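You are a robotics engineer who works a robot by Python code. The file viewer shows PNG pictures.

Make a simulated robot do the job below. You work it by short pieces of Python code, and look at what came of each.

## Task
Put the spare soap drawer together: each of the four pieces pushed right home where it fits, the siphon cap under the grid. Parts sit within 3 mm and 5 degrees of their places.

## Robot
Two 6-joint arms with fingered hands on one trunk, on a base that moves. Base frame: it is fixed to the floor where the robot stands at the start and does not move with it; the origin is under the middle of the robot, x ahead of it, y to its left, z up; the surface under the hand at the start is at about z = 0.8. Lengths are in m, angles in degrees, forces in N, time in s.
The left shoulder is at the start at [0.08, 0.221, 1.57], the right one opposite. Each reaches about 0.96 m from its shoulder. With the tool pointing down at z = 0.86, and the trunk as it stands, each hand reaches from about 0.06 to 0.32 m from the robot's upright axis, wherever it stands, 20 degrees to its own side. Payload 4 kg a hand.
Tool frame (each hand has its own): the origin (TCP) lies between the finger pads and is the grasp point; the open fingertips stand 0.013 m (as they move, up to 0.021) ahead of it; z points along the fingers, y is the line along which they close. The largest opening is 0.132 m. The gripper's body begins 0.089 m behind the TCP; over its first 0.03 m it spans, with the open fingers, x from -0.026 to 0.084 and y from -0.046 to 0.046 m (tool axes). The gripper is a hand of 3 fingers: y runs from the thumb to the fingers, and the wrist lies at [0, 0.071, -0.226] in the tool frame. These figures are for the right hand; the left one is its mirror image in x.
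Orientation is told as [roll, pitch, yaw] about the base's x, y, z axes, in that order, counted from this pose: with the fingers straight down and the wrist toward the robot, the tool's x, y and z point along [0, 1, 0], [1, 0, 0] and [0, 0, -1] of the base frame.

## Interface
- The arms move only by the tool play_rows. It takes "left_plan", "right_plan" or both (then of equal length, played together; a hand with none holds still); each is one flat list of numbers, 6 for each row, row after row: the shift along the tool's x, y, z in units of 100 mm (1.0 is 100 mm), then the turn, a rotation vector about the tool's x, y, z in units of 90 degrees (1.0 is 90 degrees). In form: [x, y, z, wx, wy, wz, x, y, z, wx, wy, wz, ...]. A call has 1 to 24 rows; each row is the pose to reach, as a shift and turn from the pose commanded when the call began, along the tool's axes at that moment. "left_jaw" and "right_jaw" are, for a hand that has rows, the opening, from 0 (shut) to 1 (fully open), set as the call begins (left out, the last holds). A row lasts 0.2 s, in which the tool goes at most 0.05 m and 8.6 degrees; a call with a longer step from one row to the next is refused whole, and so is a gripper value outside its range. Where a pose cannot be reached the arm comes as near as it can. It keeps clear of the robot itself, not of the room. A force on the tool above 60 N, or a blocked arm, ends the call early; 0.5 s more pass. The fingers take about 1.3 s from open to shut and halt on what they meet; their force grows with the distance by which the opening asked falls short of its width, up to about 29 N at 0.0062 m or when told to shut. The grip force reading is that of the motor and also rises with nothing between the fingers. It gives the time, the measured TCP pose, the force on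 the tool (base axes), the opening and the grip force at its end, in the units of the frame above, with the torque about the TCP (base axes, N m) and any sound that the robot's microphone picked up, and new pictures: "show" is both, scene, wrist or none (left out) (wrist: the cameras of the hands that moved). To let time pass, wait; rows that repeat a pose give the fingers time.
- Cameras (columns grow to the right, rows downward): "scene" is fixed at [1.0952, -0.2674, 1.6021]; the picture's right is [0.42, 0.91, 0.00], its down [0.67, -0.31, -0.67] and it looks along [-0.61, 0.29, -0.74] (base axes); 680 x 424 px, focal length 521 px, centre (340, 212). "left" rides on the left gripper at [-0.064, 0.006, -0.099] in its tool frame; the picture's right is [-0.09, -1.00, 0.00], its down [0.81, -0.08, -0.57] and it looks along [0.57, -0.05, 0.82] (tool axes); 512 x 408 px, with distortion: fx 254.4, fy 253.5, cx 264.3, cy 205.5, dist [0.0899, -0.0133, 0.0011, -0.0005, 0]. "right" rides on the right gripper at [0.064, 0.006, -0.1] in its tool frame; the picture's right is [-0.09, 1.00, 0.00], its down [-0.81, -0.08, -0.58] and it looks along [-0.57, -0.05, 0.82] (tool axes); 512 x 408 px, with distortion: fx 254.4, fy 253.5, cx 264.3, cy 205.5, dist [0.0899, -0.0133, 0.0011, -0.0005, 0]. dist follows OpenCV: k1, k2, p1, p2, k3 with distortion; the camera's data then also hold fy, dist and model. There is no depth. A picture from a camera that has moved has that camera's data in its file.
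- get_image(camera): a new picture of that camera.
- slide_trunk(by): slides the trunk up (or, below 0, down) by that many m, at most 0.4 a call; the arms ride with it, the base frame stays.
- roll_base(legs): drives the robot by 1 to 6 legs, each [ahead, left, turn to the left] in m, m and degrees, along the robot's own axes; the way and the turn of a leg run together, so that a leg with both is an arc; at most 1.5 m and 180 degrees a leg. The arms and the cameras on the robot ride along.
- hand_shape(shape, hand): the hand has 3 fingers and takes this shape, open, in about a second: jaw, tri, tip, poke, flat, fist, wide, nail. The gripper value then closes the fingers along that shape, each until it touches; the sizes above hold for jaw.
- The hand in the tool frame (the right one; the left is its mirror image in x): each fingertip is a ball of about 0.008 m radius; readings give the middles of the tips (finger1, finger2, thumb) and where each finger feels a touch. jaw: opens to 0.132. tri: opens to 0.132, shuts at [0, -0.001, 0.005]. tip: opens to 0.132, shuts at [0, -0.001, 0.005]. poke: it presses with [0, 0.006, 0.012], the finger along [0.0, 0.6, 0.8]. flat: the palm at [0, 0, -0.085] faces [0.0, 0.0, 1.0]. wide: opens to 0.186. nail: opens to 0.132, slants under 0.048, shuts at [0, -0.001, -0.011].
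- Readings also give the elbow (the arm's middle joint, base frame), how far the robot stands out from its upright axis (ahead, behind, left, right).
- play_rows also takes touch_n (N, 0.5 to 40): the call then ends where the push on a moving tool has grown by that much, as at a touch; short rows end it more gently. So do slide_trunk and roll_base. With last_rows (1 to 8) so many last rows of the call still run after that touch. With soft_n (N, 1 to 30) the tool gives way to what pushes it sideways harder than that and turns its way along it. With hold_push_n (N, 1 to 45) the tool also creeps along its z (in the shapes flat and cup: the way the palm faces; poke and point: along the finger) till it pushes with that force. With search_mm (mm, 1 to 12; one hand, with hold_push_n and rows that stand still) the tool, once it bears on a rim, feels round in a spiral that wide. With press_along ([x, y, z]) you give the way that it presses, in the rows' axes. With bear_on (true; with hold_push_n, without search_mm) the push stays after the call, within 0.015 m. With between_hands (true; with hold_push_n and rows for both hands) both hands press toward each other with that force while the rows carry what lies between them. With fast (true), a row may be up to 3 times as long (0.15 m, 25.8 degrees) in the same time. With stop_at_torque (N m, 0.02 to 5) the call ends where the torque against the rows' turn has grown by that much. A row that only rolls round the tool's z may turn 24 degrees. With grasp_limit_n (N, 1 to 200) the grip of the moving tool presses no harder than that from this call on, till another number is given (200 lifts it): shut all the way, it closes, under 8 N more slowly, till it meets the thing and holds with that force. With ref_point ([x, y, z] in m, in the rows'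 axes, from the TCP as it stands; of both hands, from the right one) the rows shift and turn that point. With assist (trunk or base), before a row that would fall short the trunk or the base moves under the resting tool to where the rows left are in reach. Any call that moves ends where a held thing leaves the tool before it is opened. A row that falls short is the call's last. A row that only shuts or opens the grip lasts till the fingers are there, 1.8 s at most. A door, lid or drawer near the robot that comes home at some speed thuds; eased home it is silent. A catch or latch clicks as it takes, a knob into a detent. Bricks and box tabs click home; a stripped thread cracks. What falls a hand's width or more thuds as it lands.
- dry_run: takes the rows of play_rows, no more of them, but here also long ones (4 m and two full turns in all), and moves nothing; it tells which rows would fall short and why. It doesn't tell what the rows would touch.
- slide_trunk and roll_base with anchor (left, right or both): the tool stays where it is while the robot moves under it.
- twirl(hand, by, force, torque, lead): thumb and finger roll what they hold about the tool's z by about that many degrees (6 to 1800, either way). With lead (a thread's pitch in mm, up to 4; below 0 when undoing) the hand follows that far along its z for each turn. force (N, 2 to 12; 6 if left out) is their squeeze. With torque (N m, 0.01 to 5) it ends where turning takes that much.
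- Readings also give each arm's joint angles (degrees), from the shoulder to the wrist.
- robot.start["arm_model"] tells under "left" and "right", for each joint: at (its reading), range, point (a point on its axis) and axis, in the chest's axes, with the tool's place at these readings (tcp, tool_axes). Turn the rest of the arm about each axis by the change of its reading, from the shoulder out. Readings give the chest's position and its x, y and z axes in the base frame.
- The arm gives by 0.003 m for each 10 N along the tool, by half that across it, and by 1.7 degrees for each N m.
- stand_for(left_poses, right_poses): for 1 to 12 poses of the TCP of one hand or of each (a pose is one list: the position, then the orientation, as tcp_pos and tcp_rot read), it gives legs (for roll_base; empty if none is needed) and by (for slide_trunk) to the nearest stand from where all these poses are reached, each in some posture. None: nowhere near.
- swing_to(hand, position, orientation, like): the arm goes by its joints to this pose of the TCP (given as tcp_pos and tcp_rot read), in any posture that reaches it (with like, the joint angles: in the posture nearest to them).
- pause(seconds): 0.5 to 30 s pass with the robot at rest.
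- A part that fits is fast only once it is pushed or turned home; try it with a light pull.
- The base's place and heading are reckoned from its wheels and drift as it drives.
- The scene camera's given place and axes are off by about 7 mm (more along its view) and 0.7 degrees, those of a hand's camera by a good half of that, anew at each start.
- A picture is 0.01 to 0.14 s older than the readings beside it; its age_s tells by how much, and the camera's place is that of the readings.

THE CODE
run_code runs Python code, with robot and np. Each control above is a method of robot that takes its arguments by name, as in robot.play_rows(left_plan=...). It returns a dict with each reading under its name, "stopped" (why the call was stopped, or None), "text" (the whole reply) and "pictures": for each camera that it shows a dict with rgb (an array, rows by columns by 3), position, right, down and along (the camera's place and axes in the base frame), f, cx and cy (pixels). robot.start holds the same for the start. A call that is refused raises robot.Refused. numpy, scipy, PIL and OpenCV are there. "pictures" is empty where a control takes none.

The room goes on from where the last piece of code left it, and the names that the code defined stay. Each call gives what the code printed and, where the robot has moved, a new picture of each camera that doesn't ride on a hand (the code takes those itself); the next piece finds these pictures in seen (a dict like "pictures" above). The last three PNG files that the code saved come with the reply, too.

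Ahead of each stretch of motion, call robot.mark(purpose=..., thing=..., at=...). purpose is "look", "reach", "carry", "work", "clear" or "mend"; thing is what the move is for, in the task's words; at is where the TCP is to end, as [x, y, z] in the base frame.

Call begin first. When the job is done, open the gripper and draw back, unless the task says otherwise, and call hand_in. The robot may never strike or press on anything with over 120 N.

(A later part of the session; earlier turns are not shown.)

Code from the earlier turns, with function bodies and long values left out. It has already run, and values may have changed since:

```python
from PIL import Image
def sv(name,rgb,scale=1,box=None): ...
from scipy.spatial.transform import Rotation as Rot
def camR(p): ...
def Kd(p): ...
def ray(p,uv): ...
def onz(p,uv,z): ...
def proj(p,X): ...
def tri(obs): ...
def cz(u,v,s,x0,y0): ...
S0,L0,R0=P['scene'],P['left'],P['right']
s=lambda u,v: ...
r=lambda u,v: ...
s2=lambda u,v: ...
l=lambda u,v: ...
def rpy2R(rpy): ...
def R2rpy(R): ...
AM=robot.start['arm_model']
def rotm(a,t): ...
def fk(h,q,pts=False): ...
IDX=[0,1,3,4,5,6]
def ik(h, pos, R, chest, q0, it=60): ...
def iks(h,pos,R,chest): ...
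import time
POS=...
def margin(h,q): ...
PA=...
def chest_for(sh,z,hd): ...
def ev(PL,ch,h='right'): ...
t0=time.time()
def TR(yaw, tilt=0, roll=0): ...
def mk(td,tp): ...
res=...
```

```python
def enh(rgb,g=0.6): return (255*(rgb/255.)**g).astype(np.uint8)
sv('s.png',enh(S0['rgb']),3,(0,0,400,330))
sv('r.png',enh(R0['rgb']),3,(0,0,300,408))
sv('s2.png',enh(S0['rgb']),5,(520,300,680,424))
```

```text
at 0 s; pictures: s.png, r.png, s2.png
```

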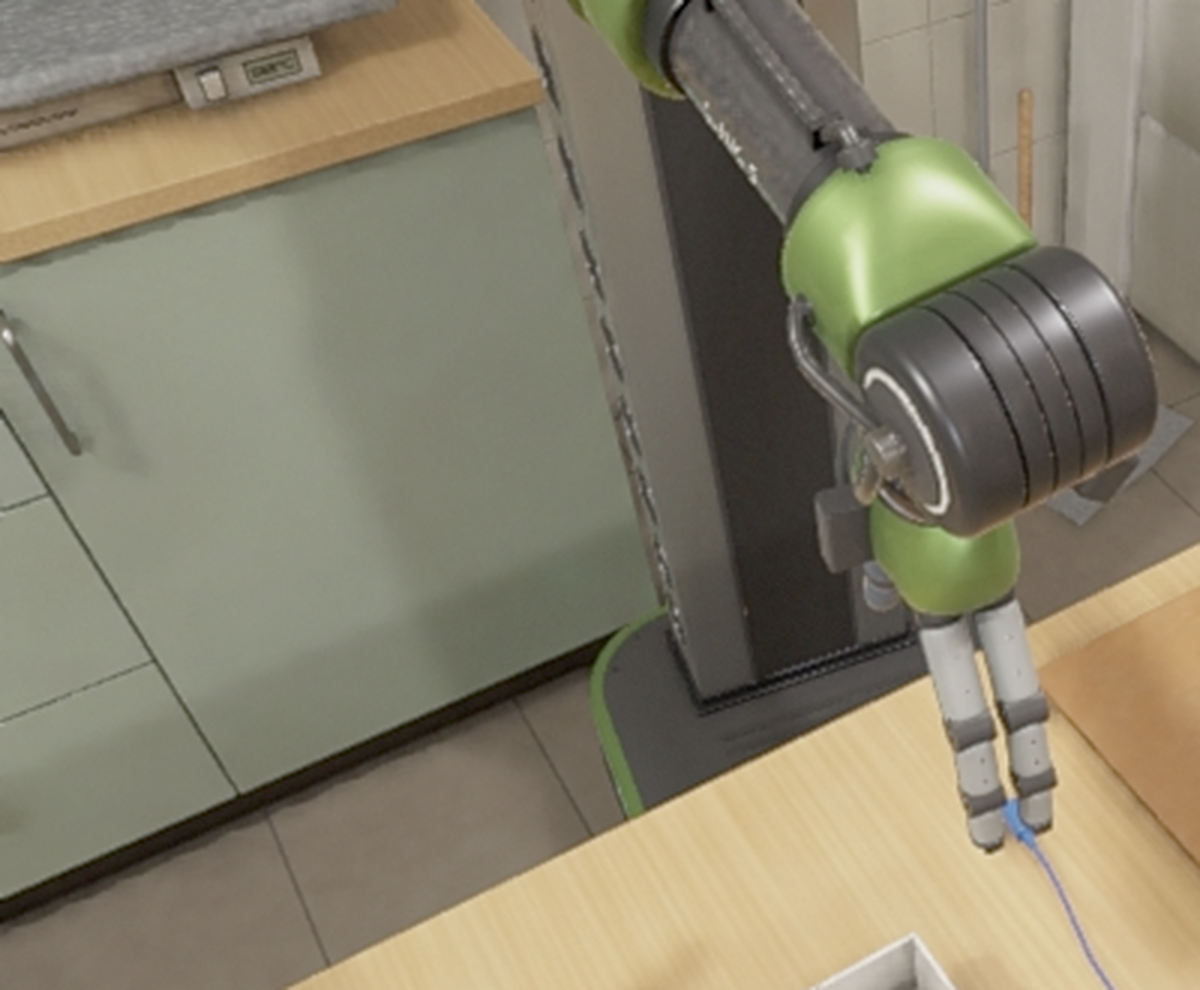

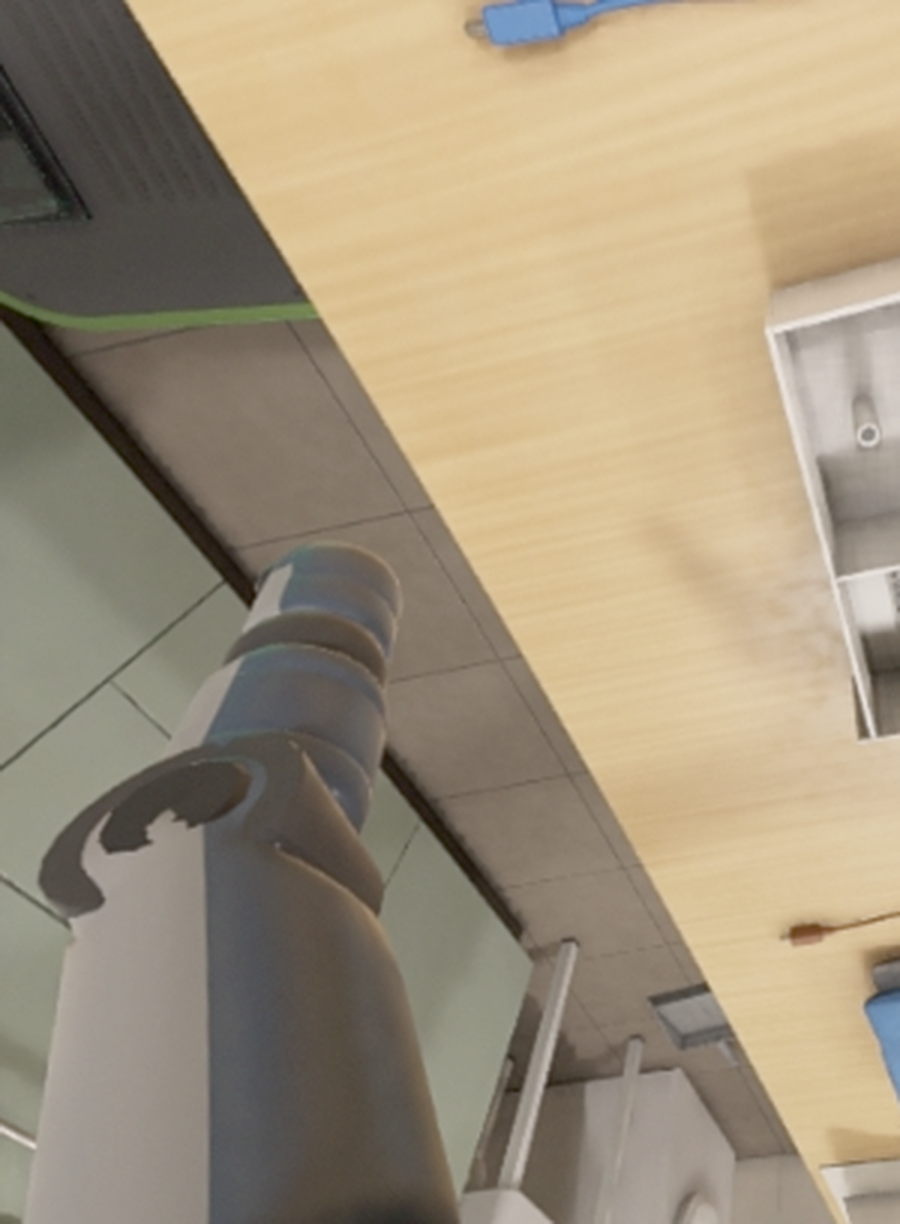

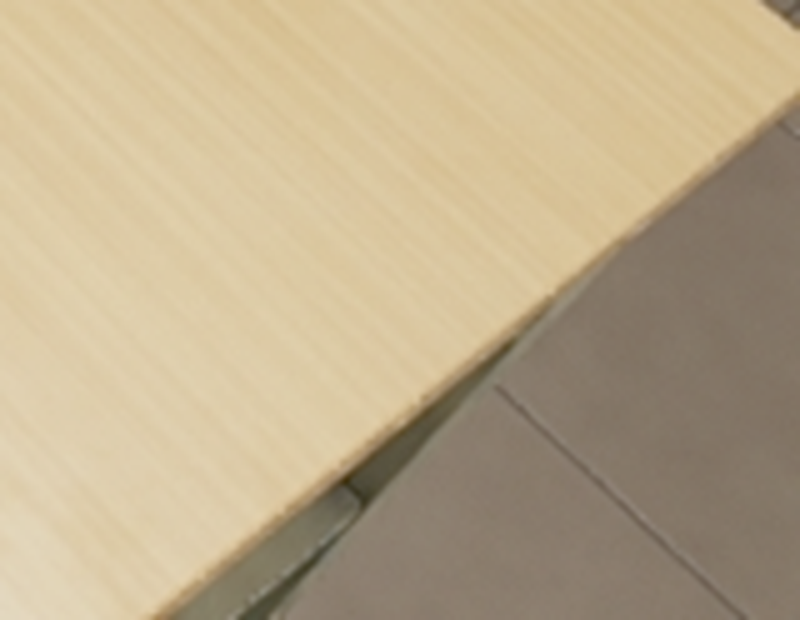

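```python
a=lambda u,v:cz(u,v,3,0,0)
print(tri([(S0,a(238,795)),(R0,a(222,583))]))
print(tri([(S0,a(150,660)),(R0,a(112,682))]))
print(tri([(S0,a(700,712)),(R0,a(90,218))]))
print(tri([(S0,a(270,812)),(R0,a(235,548))]))
for z in [0.2,0.25,0.3]:
    print(z,'S',[onz(S0,a(*uv),z)[:2] for uv in [(665,607),(620,628),(595,665),(590,700),(628,818)]])
    print(z,'R',[onz(R0,a(*uv),z)[:2] for uv in [(0,302),(45,322),(90,331),(150,330),(315,318)]])
for z in [0.8,0.85,0.9]: print([onz(S0,a(*uv),z) for uv in [(0,232),(540,78)]])
```

```text
(array([-0.2724, -0.6306,  0.1307]), [3.8, 3.8])
(array([-0.2718, -0.6352,  0.366 ]), [7.0, 7.0])
(array([-0.0169, -0.1244,  0.3014]), [4.6, 4.6])
(array([-0.3046, -0.6186,  0.0426]), [8.7, 8.7])
0.2 S [array([-0.29 , -0.103]), array([-0.2791, -0.1627]), array([-0.2331, -0.2058]), array([-0.1821, -0.2252]), array([ 0.0016, -0.2308])]
0.2 R [array([-0.2412, -0.2075]), array([-0.2081, -0.2309]), array([-0.1659, -0.2432]), array([-0.0996, -0.2459]), array([ 0.0919, -0.2439])]
0.25 S [array([-0.2406, -0.1088]), array([-0.2301, -0.1664]), array([-0.1858, -0.208 ]), array([-0.1366, -0.2267]), array([ 0.0406, -0.2321])]
0.25 R [array([-0.1937, -0.1994]), array([-0.1623, -0.2215]), array([-0.1224, -0.2332]), array([-0.0594, -0.2358]), array([ 0.1222, -0.2339])]
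0.3 S [array([-0.1912, -0.1147]), array([-0.1811, -0.1702]), array([-0.1384, -0.2102]), array([-0.091 , -0.2282]), array([ 0.0796, -0.2334])]
0.3 R [array([-0.1463, -0.1912]), array([-0.1166, -0.2122]), array([-0.0788, -0.2232]), array([-0.0193, -0.2256]), array([ 0.1524, -0.2239])]
[array([-0.4075, -0.5855,  0.8   ]), array([-0.4769, -0.0757,  0.8   ])]
[array([-0.3138, -0.5657,  0.85  ]), array([-0.3789, -0.0877,  0.85  ])]
[array([-0.2201, -0.5458,  0.9   ]), array([-0.2809, -0.0996,  0.9   ])]
at 0 s; pictures: none, as the robot has not moved
```

```python
robot.mark(purpose='reach',thing='siphon cap',at=[0.55,0.32,0.84])
r1=robot.roll_base(legs=[[0.0438,-0.0478,50]])
print(r1['text'])
if not r1['stopped']:
    r1=robot.slide_trunk(by=-0.04); print(r1['text'])
VIEWS={}
def snap(name,cam='right'):
    r=robot.get_image(camera=cam);p=r['pictures'][cam];VIEWS[name]=p
    p['st']={k:v for k,v in ST.items() if k not in('pictures','text')}
    return p
ST=r1
p=snap('v1');sv('r.png',p['rgb'],2)
print({k:v for k,v in p.items() if k not in('rgb','st')})
```

```text
time_s: 2.8
left_tcp_pos: [0.3536, 0.6771, 1.0744]
left_tcp_rot: [-0.1, -28.7, 50.3]
left_wrist_force: [0.3, 0.3, -0.8]
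left_moment: [-0.02, -0.02, -0.04]
left_finger_gap: 0.1321
left_gripper_force: 0.0
left_shape: jaw
left_fingertips: [[-0.0117, 0.0745, 0.0053], [0.012, 0.0739, 0.0044], [-0.0003, -0.0739, 0.0039]]
left_joint angles: [0.0, 36.6, 0.0, 62.5, 0.0, -110.4, 0.0]
left_elbow: [0.1005, 0.3761, 1.2916]
right_tcp_pos: [0.575, 0.4205, 1.0728]
right_tcp_rot: [-0.1, 0.0, 50.1]
right_wrist_force: [0.2, -1.1, 0.2]
right_moment: [-0.01, 0.01, 0.0]
right_finger_gap: 0.1319
right_gripper_force: 0.2
right_shape: jaw
right_fingertips: [[0.0123, 0.0739, 0.0044], [-0.0117, 0.0743, 0.0051], [-0.0005, -0.0755, 0.0046]]
right_joint angles: [-9.2, 61.2, 0.0, 14.3, 6.4, -114.9, 9.8]
right_elbow: [0.4531, 0.1959, 1.4254]
trunk travel left (down, up): [-0.823, 0.017]
robot x, y, heading: [0.0542, -0.0245, 49.9]
stands out: [0.807, 0.29, 0.293, 0.302]
chest position: [0.06, -0.0191, 1.5699]
chest axes: [[0.6397, 0.7686, -0.0035], [-0.7686, 0.6397, -0.0004], [0.0019, 0.0029, 1.0]]
time_s: 4.1
left_tcp_pos: [0.3528, 0.678, 1.0346]
left_tcp_rot: [0.1, -28.5, 50.3]
left_wrist_force: [0.1, 0.3, 0.0]
left_moment: [0.01, 0.01, 0.01]
left_finger_gap: 0.1321
left_gripper_force: 0.1
left_shape: jaw
left_fingertips: [[-0.0117, 0.0745, 0.0053], [0.012, 0.0739, 0.0044], [-0.0003, -0.0739, 0.0039]]
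left_joint angles: [0.0, 36.6, 0.0, 62.4, 0.0, -110.3, 0.0]
left_elbow: [0.102, 0.3781, 1.2529]
right_tcp_pos: [0.5755, 0.421, 1.0323]
right_tcp_rot: [0.0, 0.0, 50.1]
right_wrist_force: [-0.2, 0.1, 0.2]
right_moment: [-0.05, 0.01, 0.01]
right_finger_gap: 0.1319
right_gripper_force: 0.1
right_shape: jaw
right_fingertips: [[0.0123, 0.0739, 0.0044], [-0.0117, 0.0743, 0.0051], [-0.0005, -0.0755, 0.0046]]
right_joint angles: [-9.2, 61.6, 0.0, 13.4, 6.4, -114.4, 9.7]
right_elbow: [0.4559, 0.1961, 1.3842]
trunk travel left (down, up): [-0.783, 0.057]
robot x, y, heading: [0.0543, -0.0245, 49.9]
stands out: [0.807, 0.29, 0.293, 0.303]
chest position: [0.0602, -0.0169, 1.531]
chest axes: [[0.6401, 0.7683, -0.0035], [-0.7683, 0.6401, -0.0003], [0.002, 0.0029, 1.0]]
{'position': array([0.5294, 0.4669, 1.1305]), 'right': array([ 0.7086,  0.7056, -0.0021]), 'down': array([ 0.5767, -0.5774,  0.5779]), 'along': array([ 0.4065, -0.4108, -0.8161]), 'f': 254.4, 'cx': 264.3, 'cy': 205.5, 'fy': 253.5, 'dist': array([ 0.0899, -0.0133,  0.0011, -0.0005,  0.    ]), 'model': 'radial', 'age_s': 0.045}
at 4 s; pictures: scene, r.png
```

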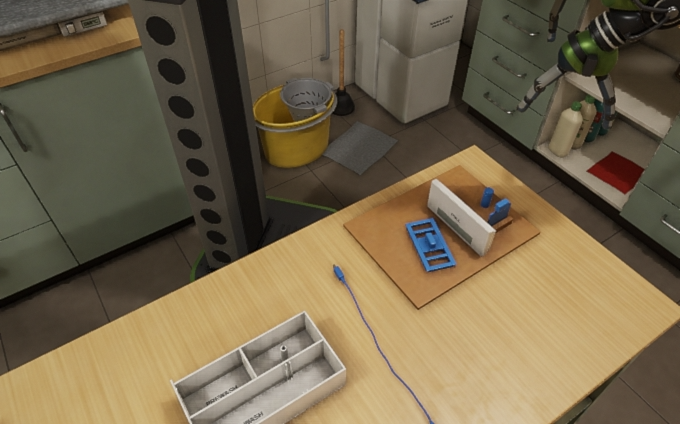

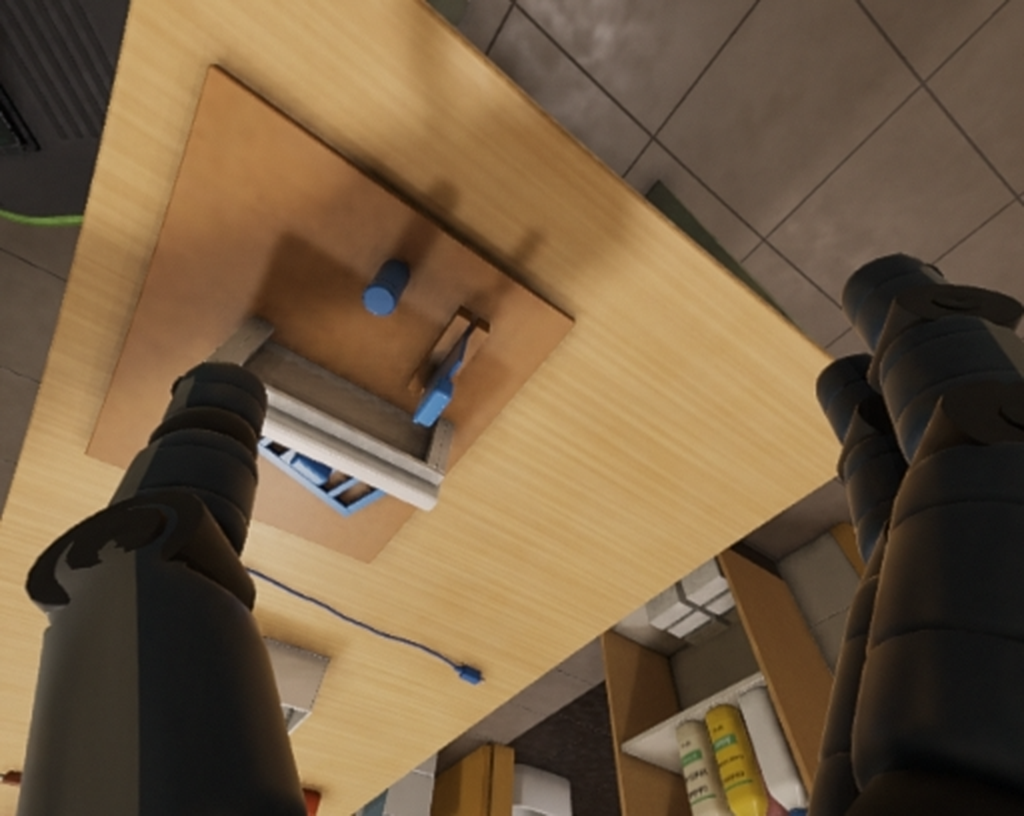

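```python
S1=seen['scene'];VIEWS['s1']=S1
V1=VIEWS['v1']
sv('r.png',enh(V1['rgb'],0.7),7,(95,115,255,270))
sv('s.png',enh(S1['rgb'],0.8),9,(400,170,520,280))
print(tri([(S1,s2(745,252)),(V1,cz(379,301,2,0,0))]))
for a_,b_ in [((600,127),(215,65)),((1000,462),(575,320)),((392,843),(370,562)),((30,415),(87,454))]:
    print(tri([(S1,s2(*a_)),(V1,cz(*b_,2,0,0))]))
```

```text
(array([0.5513, 0.3205, 0.851 ]), [0.2, 0.2])
(array([0.4255, 0.3442, 0.8056]), [0.1, 0.1])
(array([0.6582, 0.3799, 0.8038]), [1.0, 1.0])
(array([0.7075, 0.0672, 0.8058]), [0.4, 0.4])
(array([0.4748, 0.036 , 0.8104]), [0.3, 0.3])
at 4 s; pictures: r.png, s.png
```

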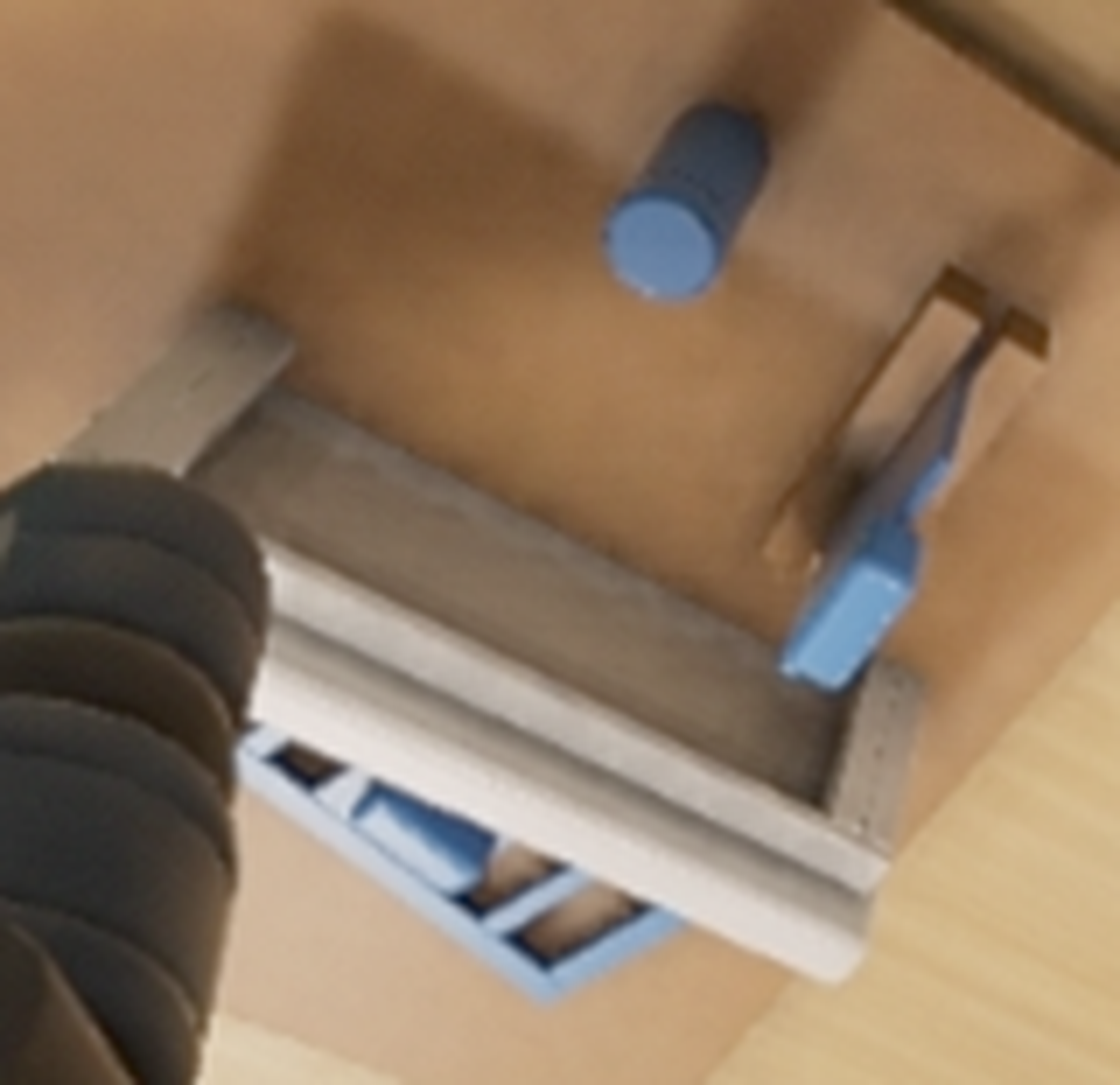

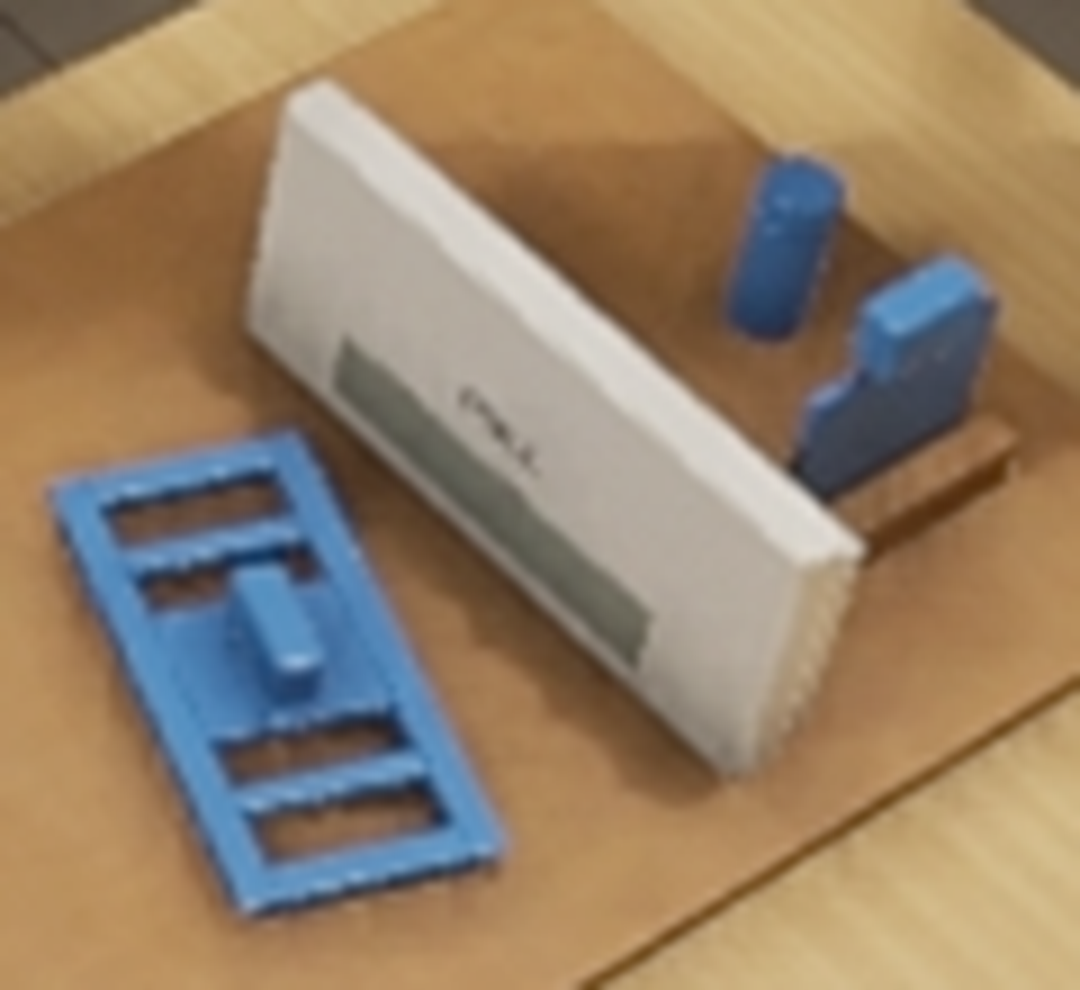

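```python
from scipy.spatial.transform import Slerp, RotationSpline
from scipy.interpolate import CubicSpline, PchipInterpolator
def meas(st=None,h='right'):
    st=st or ST
    return np.array(st[h+'_tcp_pos'],float),rpy2R(st[h+'_tcp_rot'])
CMD=list(meas())
def chest_now():
    c=ST['chest position'];ax=np.array(ST['chest axes']);return (c[0],c[1],c[2],np.degrees(np.arctan2(ax[0][1],ax[0][0])))
def path(wps,vmax=0.035,wmax=7.5,n=None,ease=True,start=None):
    st=start or CMD
    W=[(np.array(st[0]),st[1])]+[(np.array(p,float),R) for p,R in wps]
    d=[max(np.linalg.norm(W[i+1][0]-W[i][0])/vmax,np.degrees(Rot.from_matrix(W[i+1][1]@W[i][1].T).magnitude())/wmax,1e-3) for i in range(len(W)-1)]
    s=np.r_[0,np.cumsum(d)]
    fp=PchipInterpolator(s,np.array([w[0] for w in W])) if len(W)>2 else (lambda t:W[0][0]+np.outer(t/s[-1],W[1][0]-W[0][0]))
    fr=Slerp(s,Rot.from_matrix(np.array([w[1] for w in W])))
    N=n or max(1,int(np.ceil(s[-1]))+(2 if ease and s[-1]>2 else 0))
    while True:
        if ease and N>3:
            v=np.ones(N);v[0]=.45;v[-1]=.35;v[1]=.85;v[-2]=.75
        else: v=np.ones(N)
        t=np.cumsum(v)/v.sum()*s[-1];t[-1]=s[-1]
        Ps=fp(t);Rs=fr(np.clip(t,0,s[-1])).as_matrix()
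        PP=np.vstack([W[0][0],Ps]);RR=np.concatenate([[W[0][1]],Rs])
        ok=all(np.linalg.norm(PP[i+1]-PP[i])<0.049 and np.degrees(Rot.from_matrix(RR[i+1]@RR[i].T).magnitude())<8.5 for i in range(N))
        if ok: break
        N+=1
    return list(zip(Ps,Rs))
def rows(ps,start=None):
    p0,R0_=start or CMD;out=[]
    for p,R in ps:
        out+=list(R0_.T@(p-p0)/0.1)+list(Rot.from_matrix(R0_.T@R).as_rotvec()/(np.pi/2))
    return [float(x) for x in out]
def chk(ps,verbose=True,q=None,ch=None):
    q=np.array(ST['right_joint angles'] if q is None else q,float);ch=ch or chest_now();o=[]
    for p,R in ps:
        q,e=ik('right',p,R,ch,q);o.append((q.copy(),e))
        if verbose: print(p,R2rpy(R).round(0),q[IDX].round(0),'ERR %.1f'%(e*1000) if e>1e-3 else '')
    return o
def brief(r):
    print({k:r.get(k) for k in ['stopped','time_s','right_tcp_pos','right_tcp_rot','right_wrist_force','right_moment','right_finger_gap','right_gripper_force','right_joint angles']})
    known=set(robot.start.keys())
    ex={k:v for k,v in r.items() if k not in known}
    if ex: print(ex)
def play(ps,**kw):
    global ST,CMD
    r=robot.play_rows(right_plan=rows(ps),**kw);ST=r
    if r['stopped'] or any(k in kw for k in('hold_push_n','soft_n')): CMD=list(meas())
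    else: CMD=[np.array(ps[-1][0]),ps[-1][1]]
    brief(r);return r
ps=path([((0.556,0.345,0.955),TR(-5)),((0.551,0.322,0.915),TR(-40))])
chk(ps)
print(robot.dry_run(right_plan=rows(ps))['text'])
pT,RT=meas()
print(RT.T@(V1['position']-pT),RT.T@camR(V1))
pT,RT=meas(robot.start)
print(RT.T@(R0['position']-pT),RT.T@camR(R0))
```

```text
[0.5741 0.4156 1.0276] [ 0.  0. 47.] [  -9.   61.   13.    8. -113.   12.] 
[0.5714 0.4056 1.0189] [ 0.  0. 41.] [  -8.   53.   28.   12. -115.   19.] ERR 28.6
[0.5685 0.3945 1.0089] [ 0.  0. 35.] [  -7.   48.   36.   16. -115.   26.] ERR 38.2
[0.5658 0.3842 0.9991] [ 0.  0. 28.] [  -6.   44.   42.   21. -115.   33.] ERR 37.1
[0.5633 0.3745 0.9896] [ 0.  0. 21.] [  -5.   41.   46.   24. -115.   40.] ERR 29.6
[0.561  0.3657 0.9804] [ 0.  0. 14.] [  -4.   37.   50.   28. -115.   46.] ERR 17.5
[0.559  0.3577 0.9714] [0. 0. 8.] [  -3.   35.   53.   30. -115.   52.] ERR 2.1
[0.5573 0.3506 0.9626] [0. 0. 1.] [  -2.   32.   56.   33. -113.   58.] 
[0.5559 0.3444 0.9541] [ 0.  0. -6.] [  -1.   30.   59.   35. -109.   63.] 
[0.5546 0.3388 0.9459] [  0.   0. -12.] [  -1.   27.   61.   37. -106.   68.] 
[0.5534 0.3337 0.9379] [  0.   0. -19.] [  -0.   25.   63.   38. -102.   73.] 
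[0.5524 0.3292 0.9303] [  0.   0. -26.] [  0.  23.  65.  39. -98.  78.] 
[0.5516 0.3253 0.9229] [  0.   0. -33.] [  1.  21.  67.  40. -94.  83.] 
[0.5512 0.3229 0.9175] [  0.   0. -38.] [  1.  20.  68.  40. -91.  86.] 
[0.551 0.322 0.915] [  0.   0. -40.] [  1.  19.  69.  40. -89.  88.] 
right hand would fall short: row 2, 3, 4, 5, 6, 7, 8, 9, 10, 11, 12, 13, 14, 15 (row 2: joint 5 at its end (1 is at the shoulder); short by 0.015 m and 6.0 degrees; another posture of the arm reaches the last pose; with assist the robot looks for a place from which the rows are in reach)
right fingertips at the last pose, as now bent (base frame): [[0.613, 0.28, 0.912], [0.598, 0.262, 0.912], [0.491, 0.367, 0.913]]
[ 0.0648  0.0056 -0.0982] [[-0.091  -0.8128 -0.5754]
 [ 0.9958 -0.0731 -0.0544]
 [ 0.0021 -0.5779  0.8161]]
[ 0.065   0.0062 -0.1004] [[-0.0942 -0.8148 -0.5721]
 [ 0.9956 -0.0778 -0.0532]
 [-0.0011 -0.5745  0.8185]]
at 4 s; pictures: scene
```

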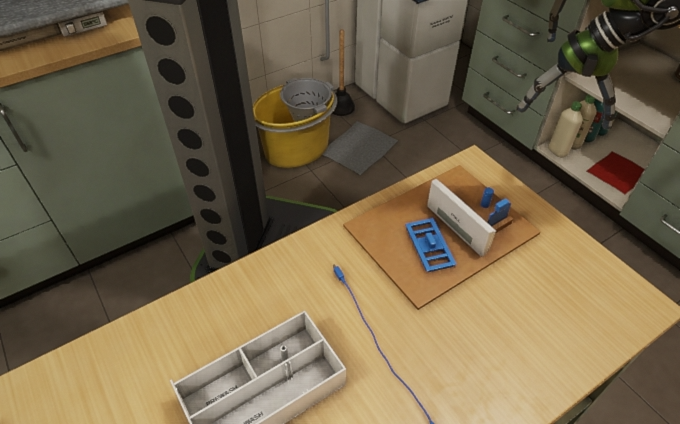

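```python
def fkw(q,ch=None):
    ch=ch or chest_now();T,R=fk('right',q);Rc=rotm([0,0,1],np.radians(ch[3]));return Rc@T+np.array(ch[:3]),Rc@R
def jpath(wps,vmax=0.038,wmax=7.6,start=None,q0=None):
    st=start or CMD
    W=[(np.array(st[0]),st[1])]+[(np.array(p,float),R) for p,R in wps]
    q=np.array(ST['right_joint angles'] if q0 is None else q0,float);Q=[];ch=chest_now()
    for i,(p,R) in enumerate(W):
        if i==0:
            Q.append(q.copy());continue
        # walk there to keep the branch
        for t in np.linspace(0.25,1,4):
            pp=W[i-1][0]+(p-W[i-1][0])*t;RR=Slerp([0,1],Rot.from_matrix([W[i-1][1],R]))(t).as_matrix()
            q,e=ik('right',pp,RR,ch,q)
        if e>1e-3: print('IK miss',i,e)
        Q.append(q.copy())
    Q=np.array(Q);d=np.abs(np.diff(Q,axis=0)).max(1);s=np.r_[0,np.cumsum(d)]
    f=PchipInterpolator(s,Q) if len(Q)>2 else (lambda t:Q[0]+np.outer(np.atleast_1d(t)/s[-1],Q[1]-Q[0]))
    tt=np.linspace(0,s[-1],120);F=[fkw(q) for q in f(tt)]
    e0=W[0][0]-F[0][0];r0=Rot.from_matrix(W[0][1]@F[0][1].T).as_rotvec();e1=W[-1][0]-F[-1][0];r1=Rot.from_matrix(W[-1][1]@F[-1][1].T).as_rotvec()
    G=[(p+e0*(1-a)+e1*a,Rot.from_rotvec(r0*(1-a)+r1*a).as_matrix()@R) for (p,R),a in zip(F,tt/s[-1])]
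    return path(G[1:],vmax,wmax,start=st)
ps=jpath([((0.551,0.322,0.915),TR(-40))])
chk(ps)
print(robot.dry_run(right_plan=rows(ps))['text'])
```

```text
[0.5791 0.4209 1.0248] [-0. -1. 47.] [  -9.   60.   16.    8. -113.   12.] ERR 3.3
[0.5851 0.4196 1.0113] [-1. -3. 42.] [  -8.   60.   12.   10. -108.   17.] ERR 2.0
[0.5911 0.4166 0.9966] [-1. -5. 35.] [  -7.   59.   13.   12. -104.   22.] 
[0.5955 0.4121 0.9831] [-1. -7. 28.] [  -6.   53.   23.   15. -106.   29.] 
[0.5985 0.4062 0.9709] [-1. -8. 22.] [  -6.   49.   29.   17. -105.   35.] 
[0.5999 0.3991 0.9598] [-0. -9. 15.] [  -5.   45.   34.   20. -103.   41.] 
[0.5996 0.391  0.9498] [ 0. -9.  8.] [  -4.   42.   38.   22. -102.   47.] 
[0.5976 0.3821 0.941 ] [ 1. -9.  1.] [  -3.   39.   43.   25. -100.   53.] 
[0.594  0.3726 0.9334] [ 1. -9. -6.] [ -3.  35.  47.  27. -98.  59.] 
[0.5887 0.3627 0.927 ] [  2.  -8. -13.] [ -2.  32.  51.  30. -96.  64.] 
[0.5818 0.3527 0.9218] [  2.  -6. -20.] [ -1.  29.  56.  32. -95.  70.] 
[0.5734 0.3425 0.918 ] [  2.  -5. -26.] [ -0.  26.  60.  35. -93.  76.] 
[0.5635 0.3326 0.9157] [  1.  -2. -33.] [  0.  23.  64.  37. -91.  82.] 
[0.5551 0.3253 0.915 ] [  0.  -1. -38.] [  1.  20.  67.  39. -90.  86.] 
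[0.551 0.322 0.915] [  0.   0. -40.] [  1.  19.  69.  40. -89.  88.] 
every row is in reach
right fingertips at the last pose, as now bent (base frame): [[0.613, 0.28, 0.912], [0.598, 0.262, 0.912], [0.491, 0.367, 0.913]]
at 4 s; pictures: scene
```

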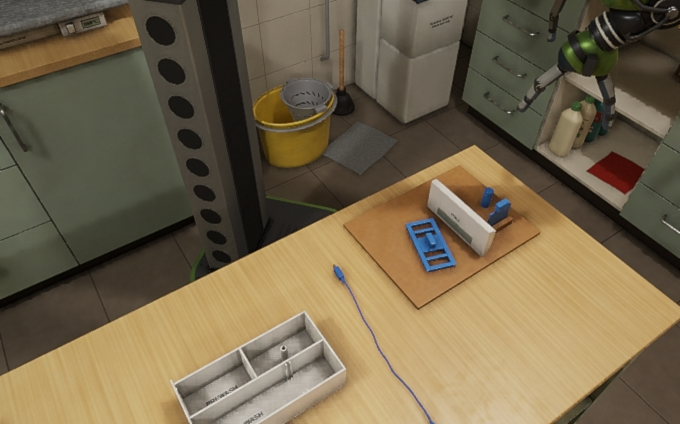

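```python
robot.mark(purpose='reach',thing='siphon cap',at=[0.551,0.321,0.843])
def keep(name,r=None):
    r=r or ST
    p=r['pictures']['right'];p['st']={k:v for k,v in r.items() if k not in('pictures','text')};VIEWS[name]=p;return p
r=play(ps[:7],right_jaw=0.36)
V2=snap('v2')
if not r['stopped']:
    r=play(ps[7:]);V3=snap('v3')
sv('a.png',enh(V2['rgb'],0.8),2);sv('b.png',enh(V3['rgb'],0.8),2)
print(ST['right_fingertips'])
for V in [V2,V3]:
    pT,RT=meas(V['st']);print(RT.T@(V['position']-pT),RT.T@camR(V))
```

```text
{'stopped': None, 'time_s': 6.1, 'right_tcp_pos': [0.5988, 0.3894, 0.9502], 'right_tcp_rot': [0.2, -9.3, 8.0], 'right_wrist_force': [-0.4, 0.6, -0.9], 'right_moment': [0.0, -0.03, 0.03], 'right_finger_gap': 0.0465, 'right_gripper_force': 0.1, 'right_joint angles': [-4.3, 40.2, 0.0, 42.5, 22.5, -103.6, 47.7]}
{"right joints allow a turn about the tool's z of": [120.0, -80.0]}
{'stopped': None, 'time_s': 8.9, 'right_tcp_pos': [0.5488, 0.3189, 0.9173], 'right_tcp_rot': [-0.2, -0.3, -39.8], 'right_wrist_force': [0.6, 0.2, 1.4], 'right_moment': [-0.01, -0.01, 0.02], 'right_finger_gap': 0.0467, 'right_gripper_force': 0.2, 'right_joint angles': [0.9, 18.1, 0.0, 71.7, 39.7, -90.4, 89.1]}
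{"right joints allow a turn about the tool's z of": [70.0, -50.0]}
[[0.0114, 0.0319, 0.0063], [-0.0125, 0.0315, 0.0061], [-0.0002, -0.0333, 0.0041]]
[ 0.0636  0.0055 -0.0983] [[-0.0932 -0.8139 -0.5734]
 [ 0.9957 -0.0761 -0.0538]
 [ 0.0001 -0.5759  0.8175]]
[ 0.0636  0.0065 -0.1003] [[-0.0921 -0.815  -0.5721]
 [ 0.9957 -0.0756 -0.0526]
 [-0.0004 -0.5746  0.8185]]
at 9 s; pictures: scene, a.png, b.png
```

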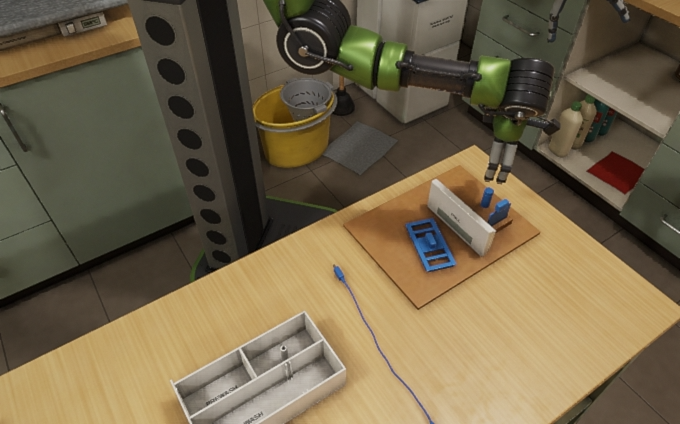

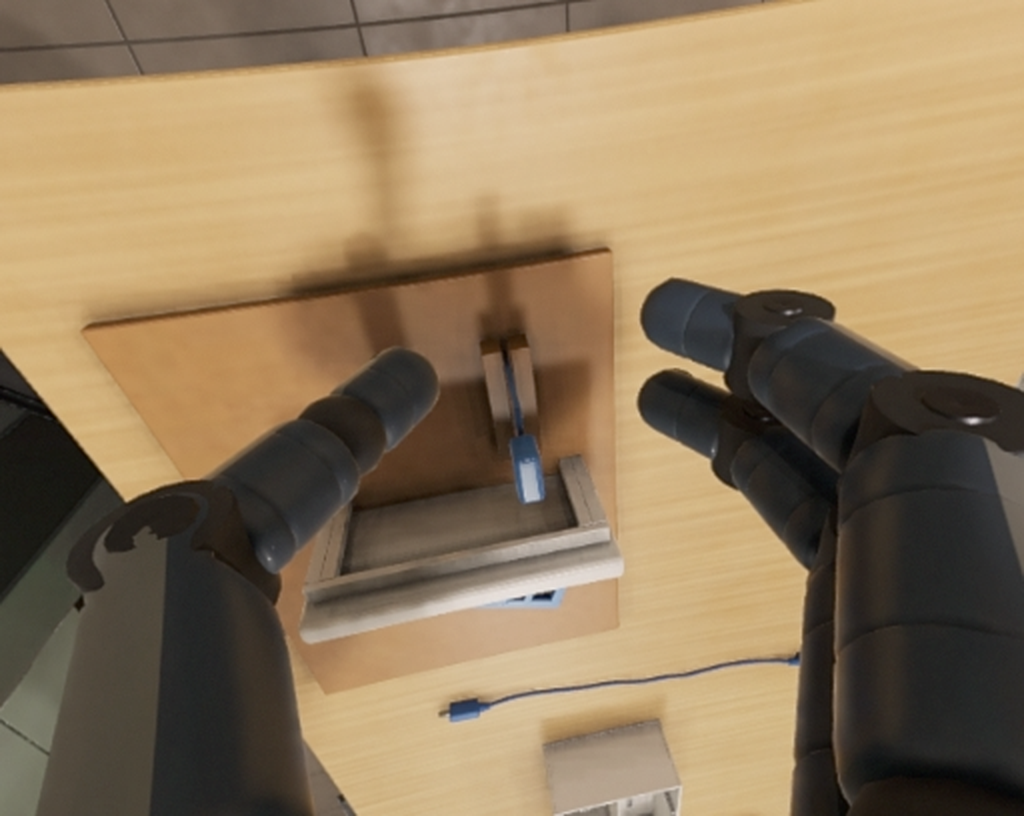

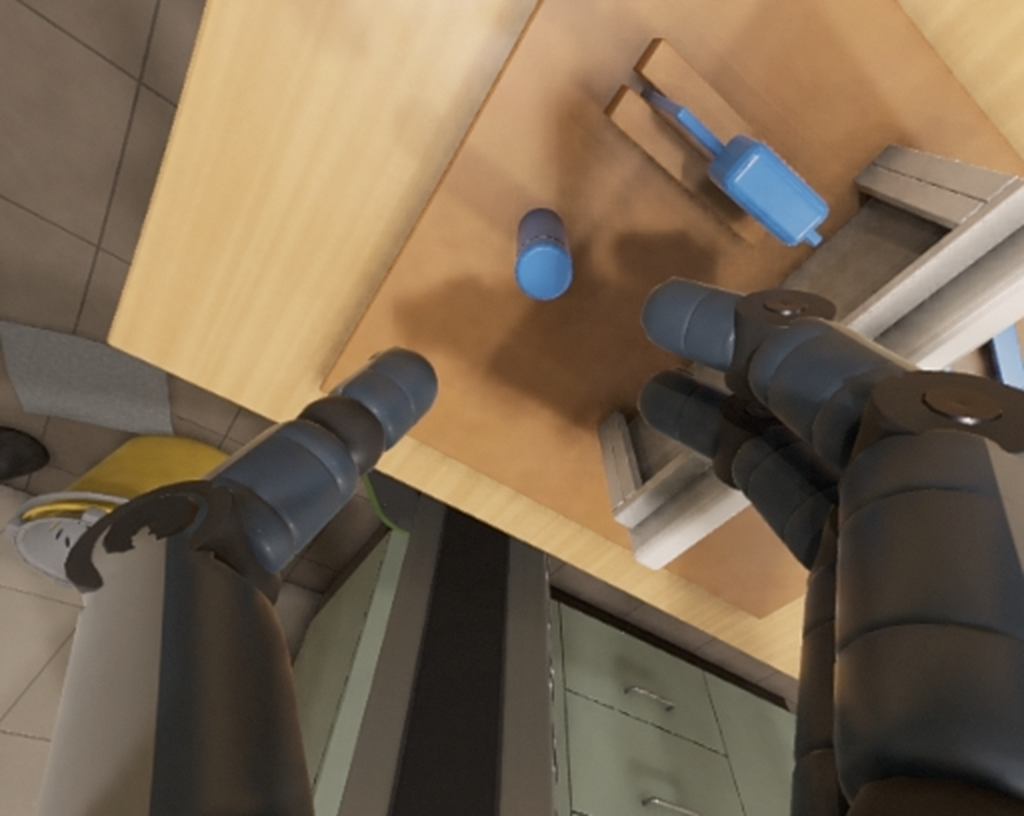

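```python
from PIL import ImageDraw
Ms=[];Rs=[]
for V in [R0,V1,V2,V3]:
    pT,RT=meas(V.get('st',robot.start));Ms.append(RT.T@(V['position']-pT));Rs.append(RT.T@camR(V))
MP=np.mean(Ms,0);MR=Rot.from_matrix(Rs).mean().as_matrix();print(MP,MR)
MP=np.array([0.064,0.006,-0.0997])
def toolof(V):
    R=camR(V)@MR.T;return np.array(V['position'])-R@MP,R
def view(name,V,box,scale,pts=(),segs=(),g=0.8,grid=0,col=(255,0,0)):
    im=Image.fromarray(enh(V['rgb'],g)).crop(box);im=im.resize((int(im.width*scale),int(im.height*scale)),Image.BICUBIC)
    d=ImageDraw.Draw(im);T=lambda uv:((uv[0]+0.5-box[0])*scale,(uv[1]+0.5-box[1])*scale)
    if grid:
        for u in range((box[0]//grid+1)*grid,box[2],grid):
            x=T((u,0))[0];d.line([(x,0),(x,8)],fill=(255,255,0));d.text((x+2,8),str(u),fill=(255,255,0))
        for v in range((box[1]//grid+1)*grid,box[3],grid):
            y=T((0,v))[1];d.line([(0,y),(8,y)],fill=(255,255,0));d.text((10,y-5),str(v),fill=(255,255,0))
    for uv in pts:
        x,y=T(uv);d.ellipse([x-1.5,y-1.5,x+1.5,y+1.5],fill=(0,255,0))
    for sg in segs:
        d.line([T(u) for u in sg],fill=col,width=1)
    im.save(name)
def sphere_outline(V,C,r):
    o=np.array(V['position']);v=C-o;D=np.linalg.norm(v);v/=D;a=np.cross(v,[0.3,0.2,1]);a/=np.linalg.norm(a);b=np.cross(v,a)
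    rr=r*np.sqrt(1-(r/D)**2);cc=C-v*r*r/D;t=np.linspace(0,2*np.pi,60)
    return proj(V,cc+rr*(np.outer(np.cos(t),a)+np.outer(np.sin(t),b)))
pT,RT=toolof(V3);print(pT,R2rpy(RT),toolof(V2)[0],toolof(V1)[0])
sg=[sphere_outline(V3,pT+RT@np.array(f),0.008) for f in V3['st']['right_fingertips']]
view('a.png',V3,(150,90,400,250),5,segs=sg,g=0.6)
view('b.png',V3,(290,5,512,190),5,g=0.8)
view('c.png',V2,(135,155,325,335),6,g=0.7)
print(tri([(V1,cz(379,301,2,0,0)),(V3,cz(544,272,2,0,0))]))
print(tri([(V1,cz(379,301,2,0,0)),(V3,cz(544,272,2,0,0)),(S1,s2(745,252))]))
```

```text
[ 0.0642  0.0059 -0.0993] [[-0.0926 -0.8141 -0.5733]
 [ 0.9957 -0.0756 -0.0535]
 [ 0.0002 -0.5757  0.8176]]
[0.5491 0.3183 0.9178] [ -0.1206  -0.339  -39.7713] [0.5986 0.389  0.9487] [0.5748 0.421  1.031 ]
(array([0.5526, 0.3138, 0.8376]), [0.1, 0.1])
(array([0.5531, 0.3192, 0.8513]), [2.2, 3.1, 1.5])
at 9 s; pictures: a.png, b.png, c.png
```

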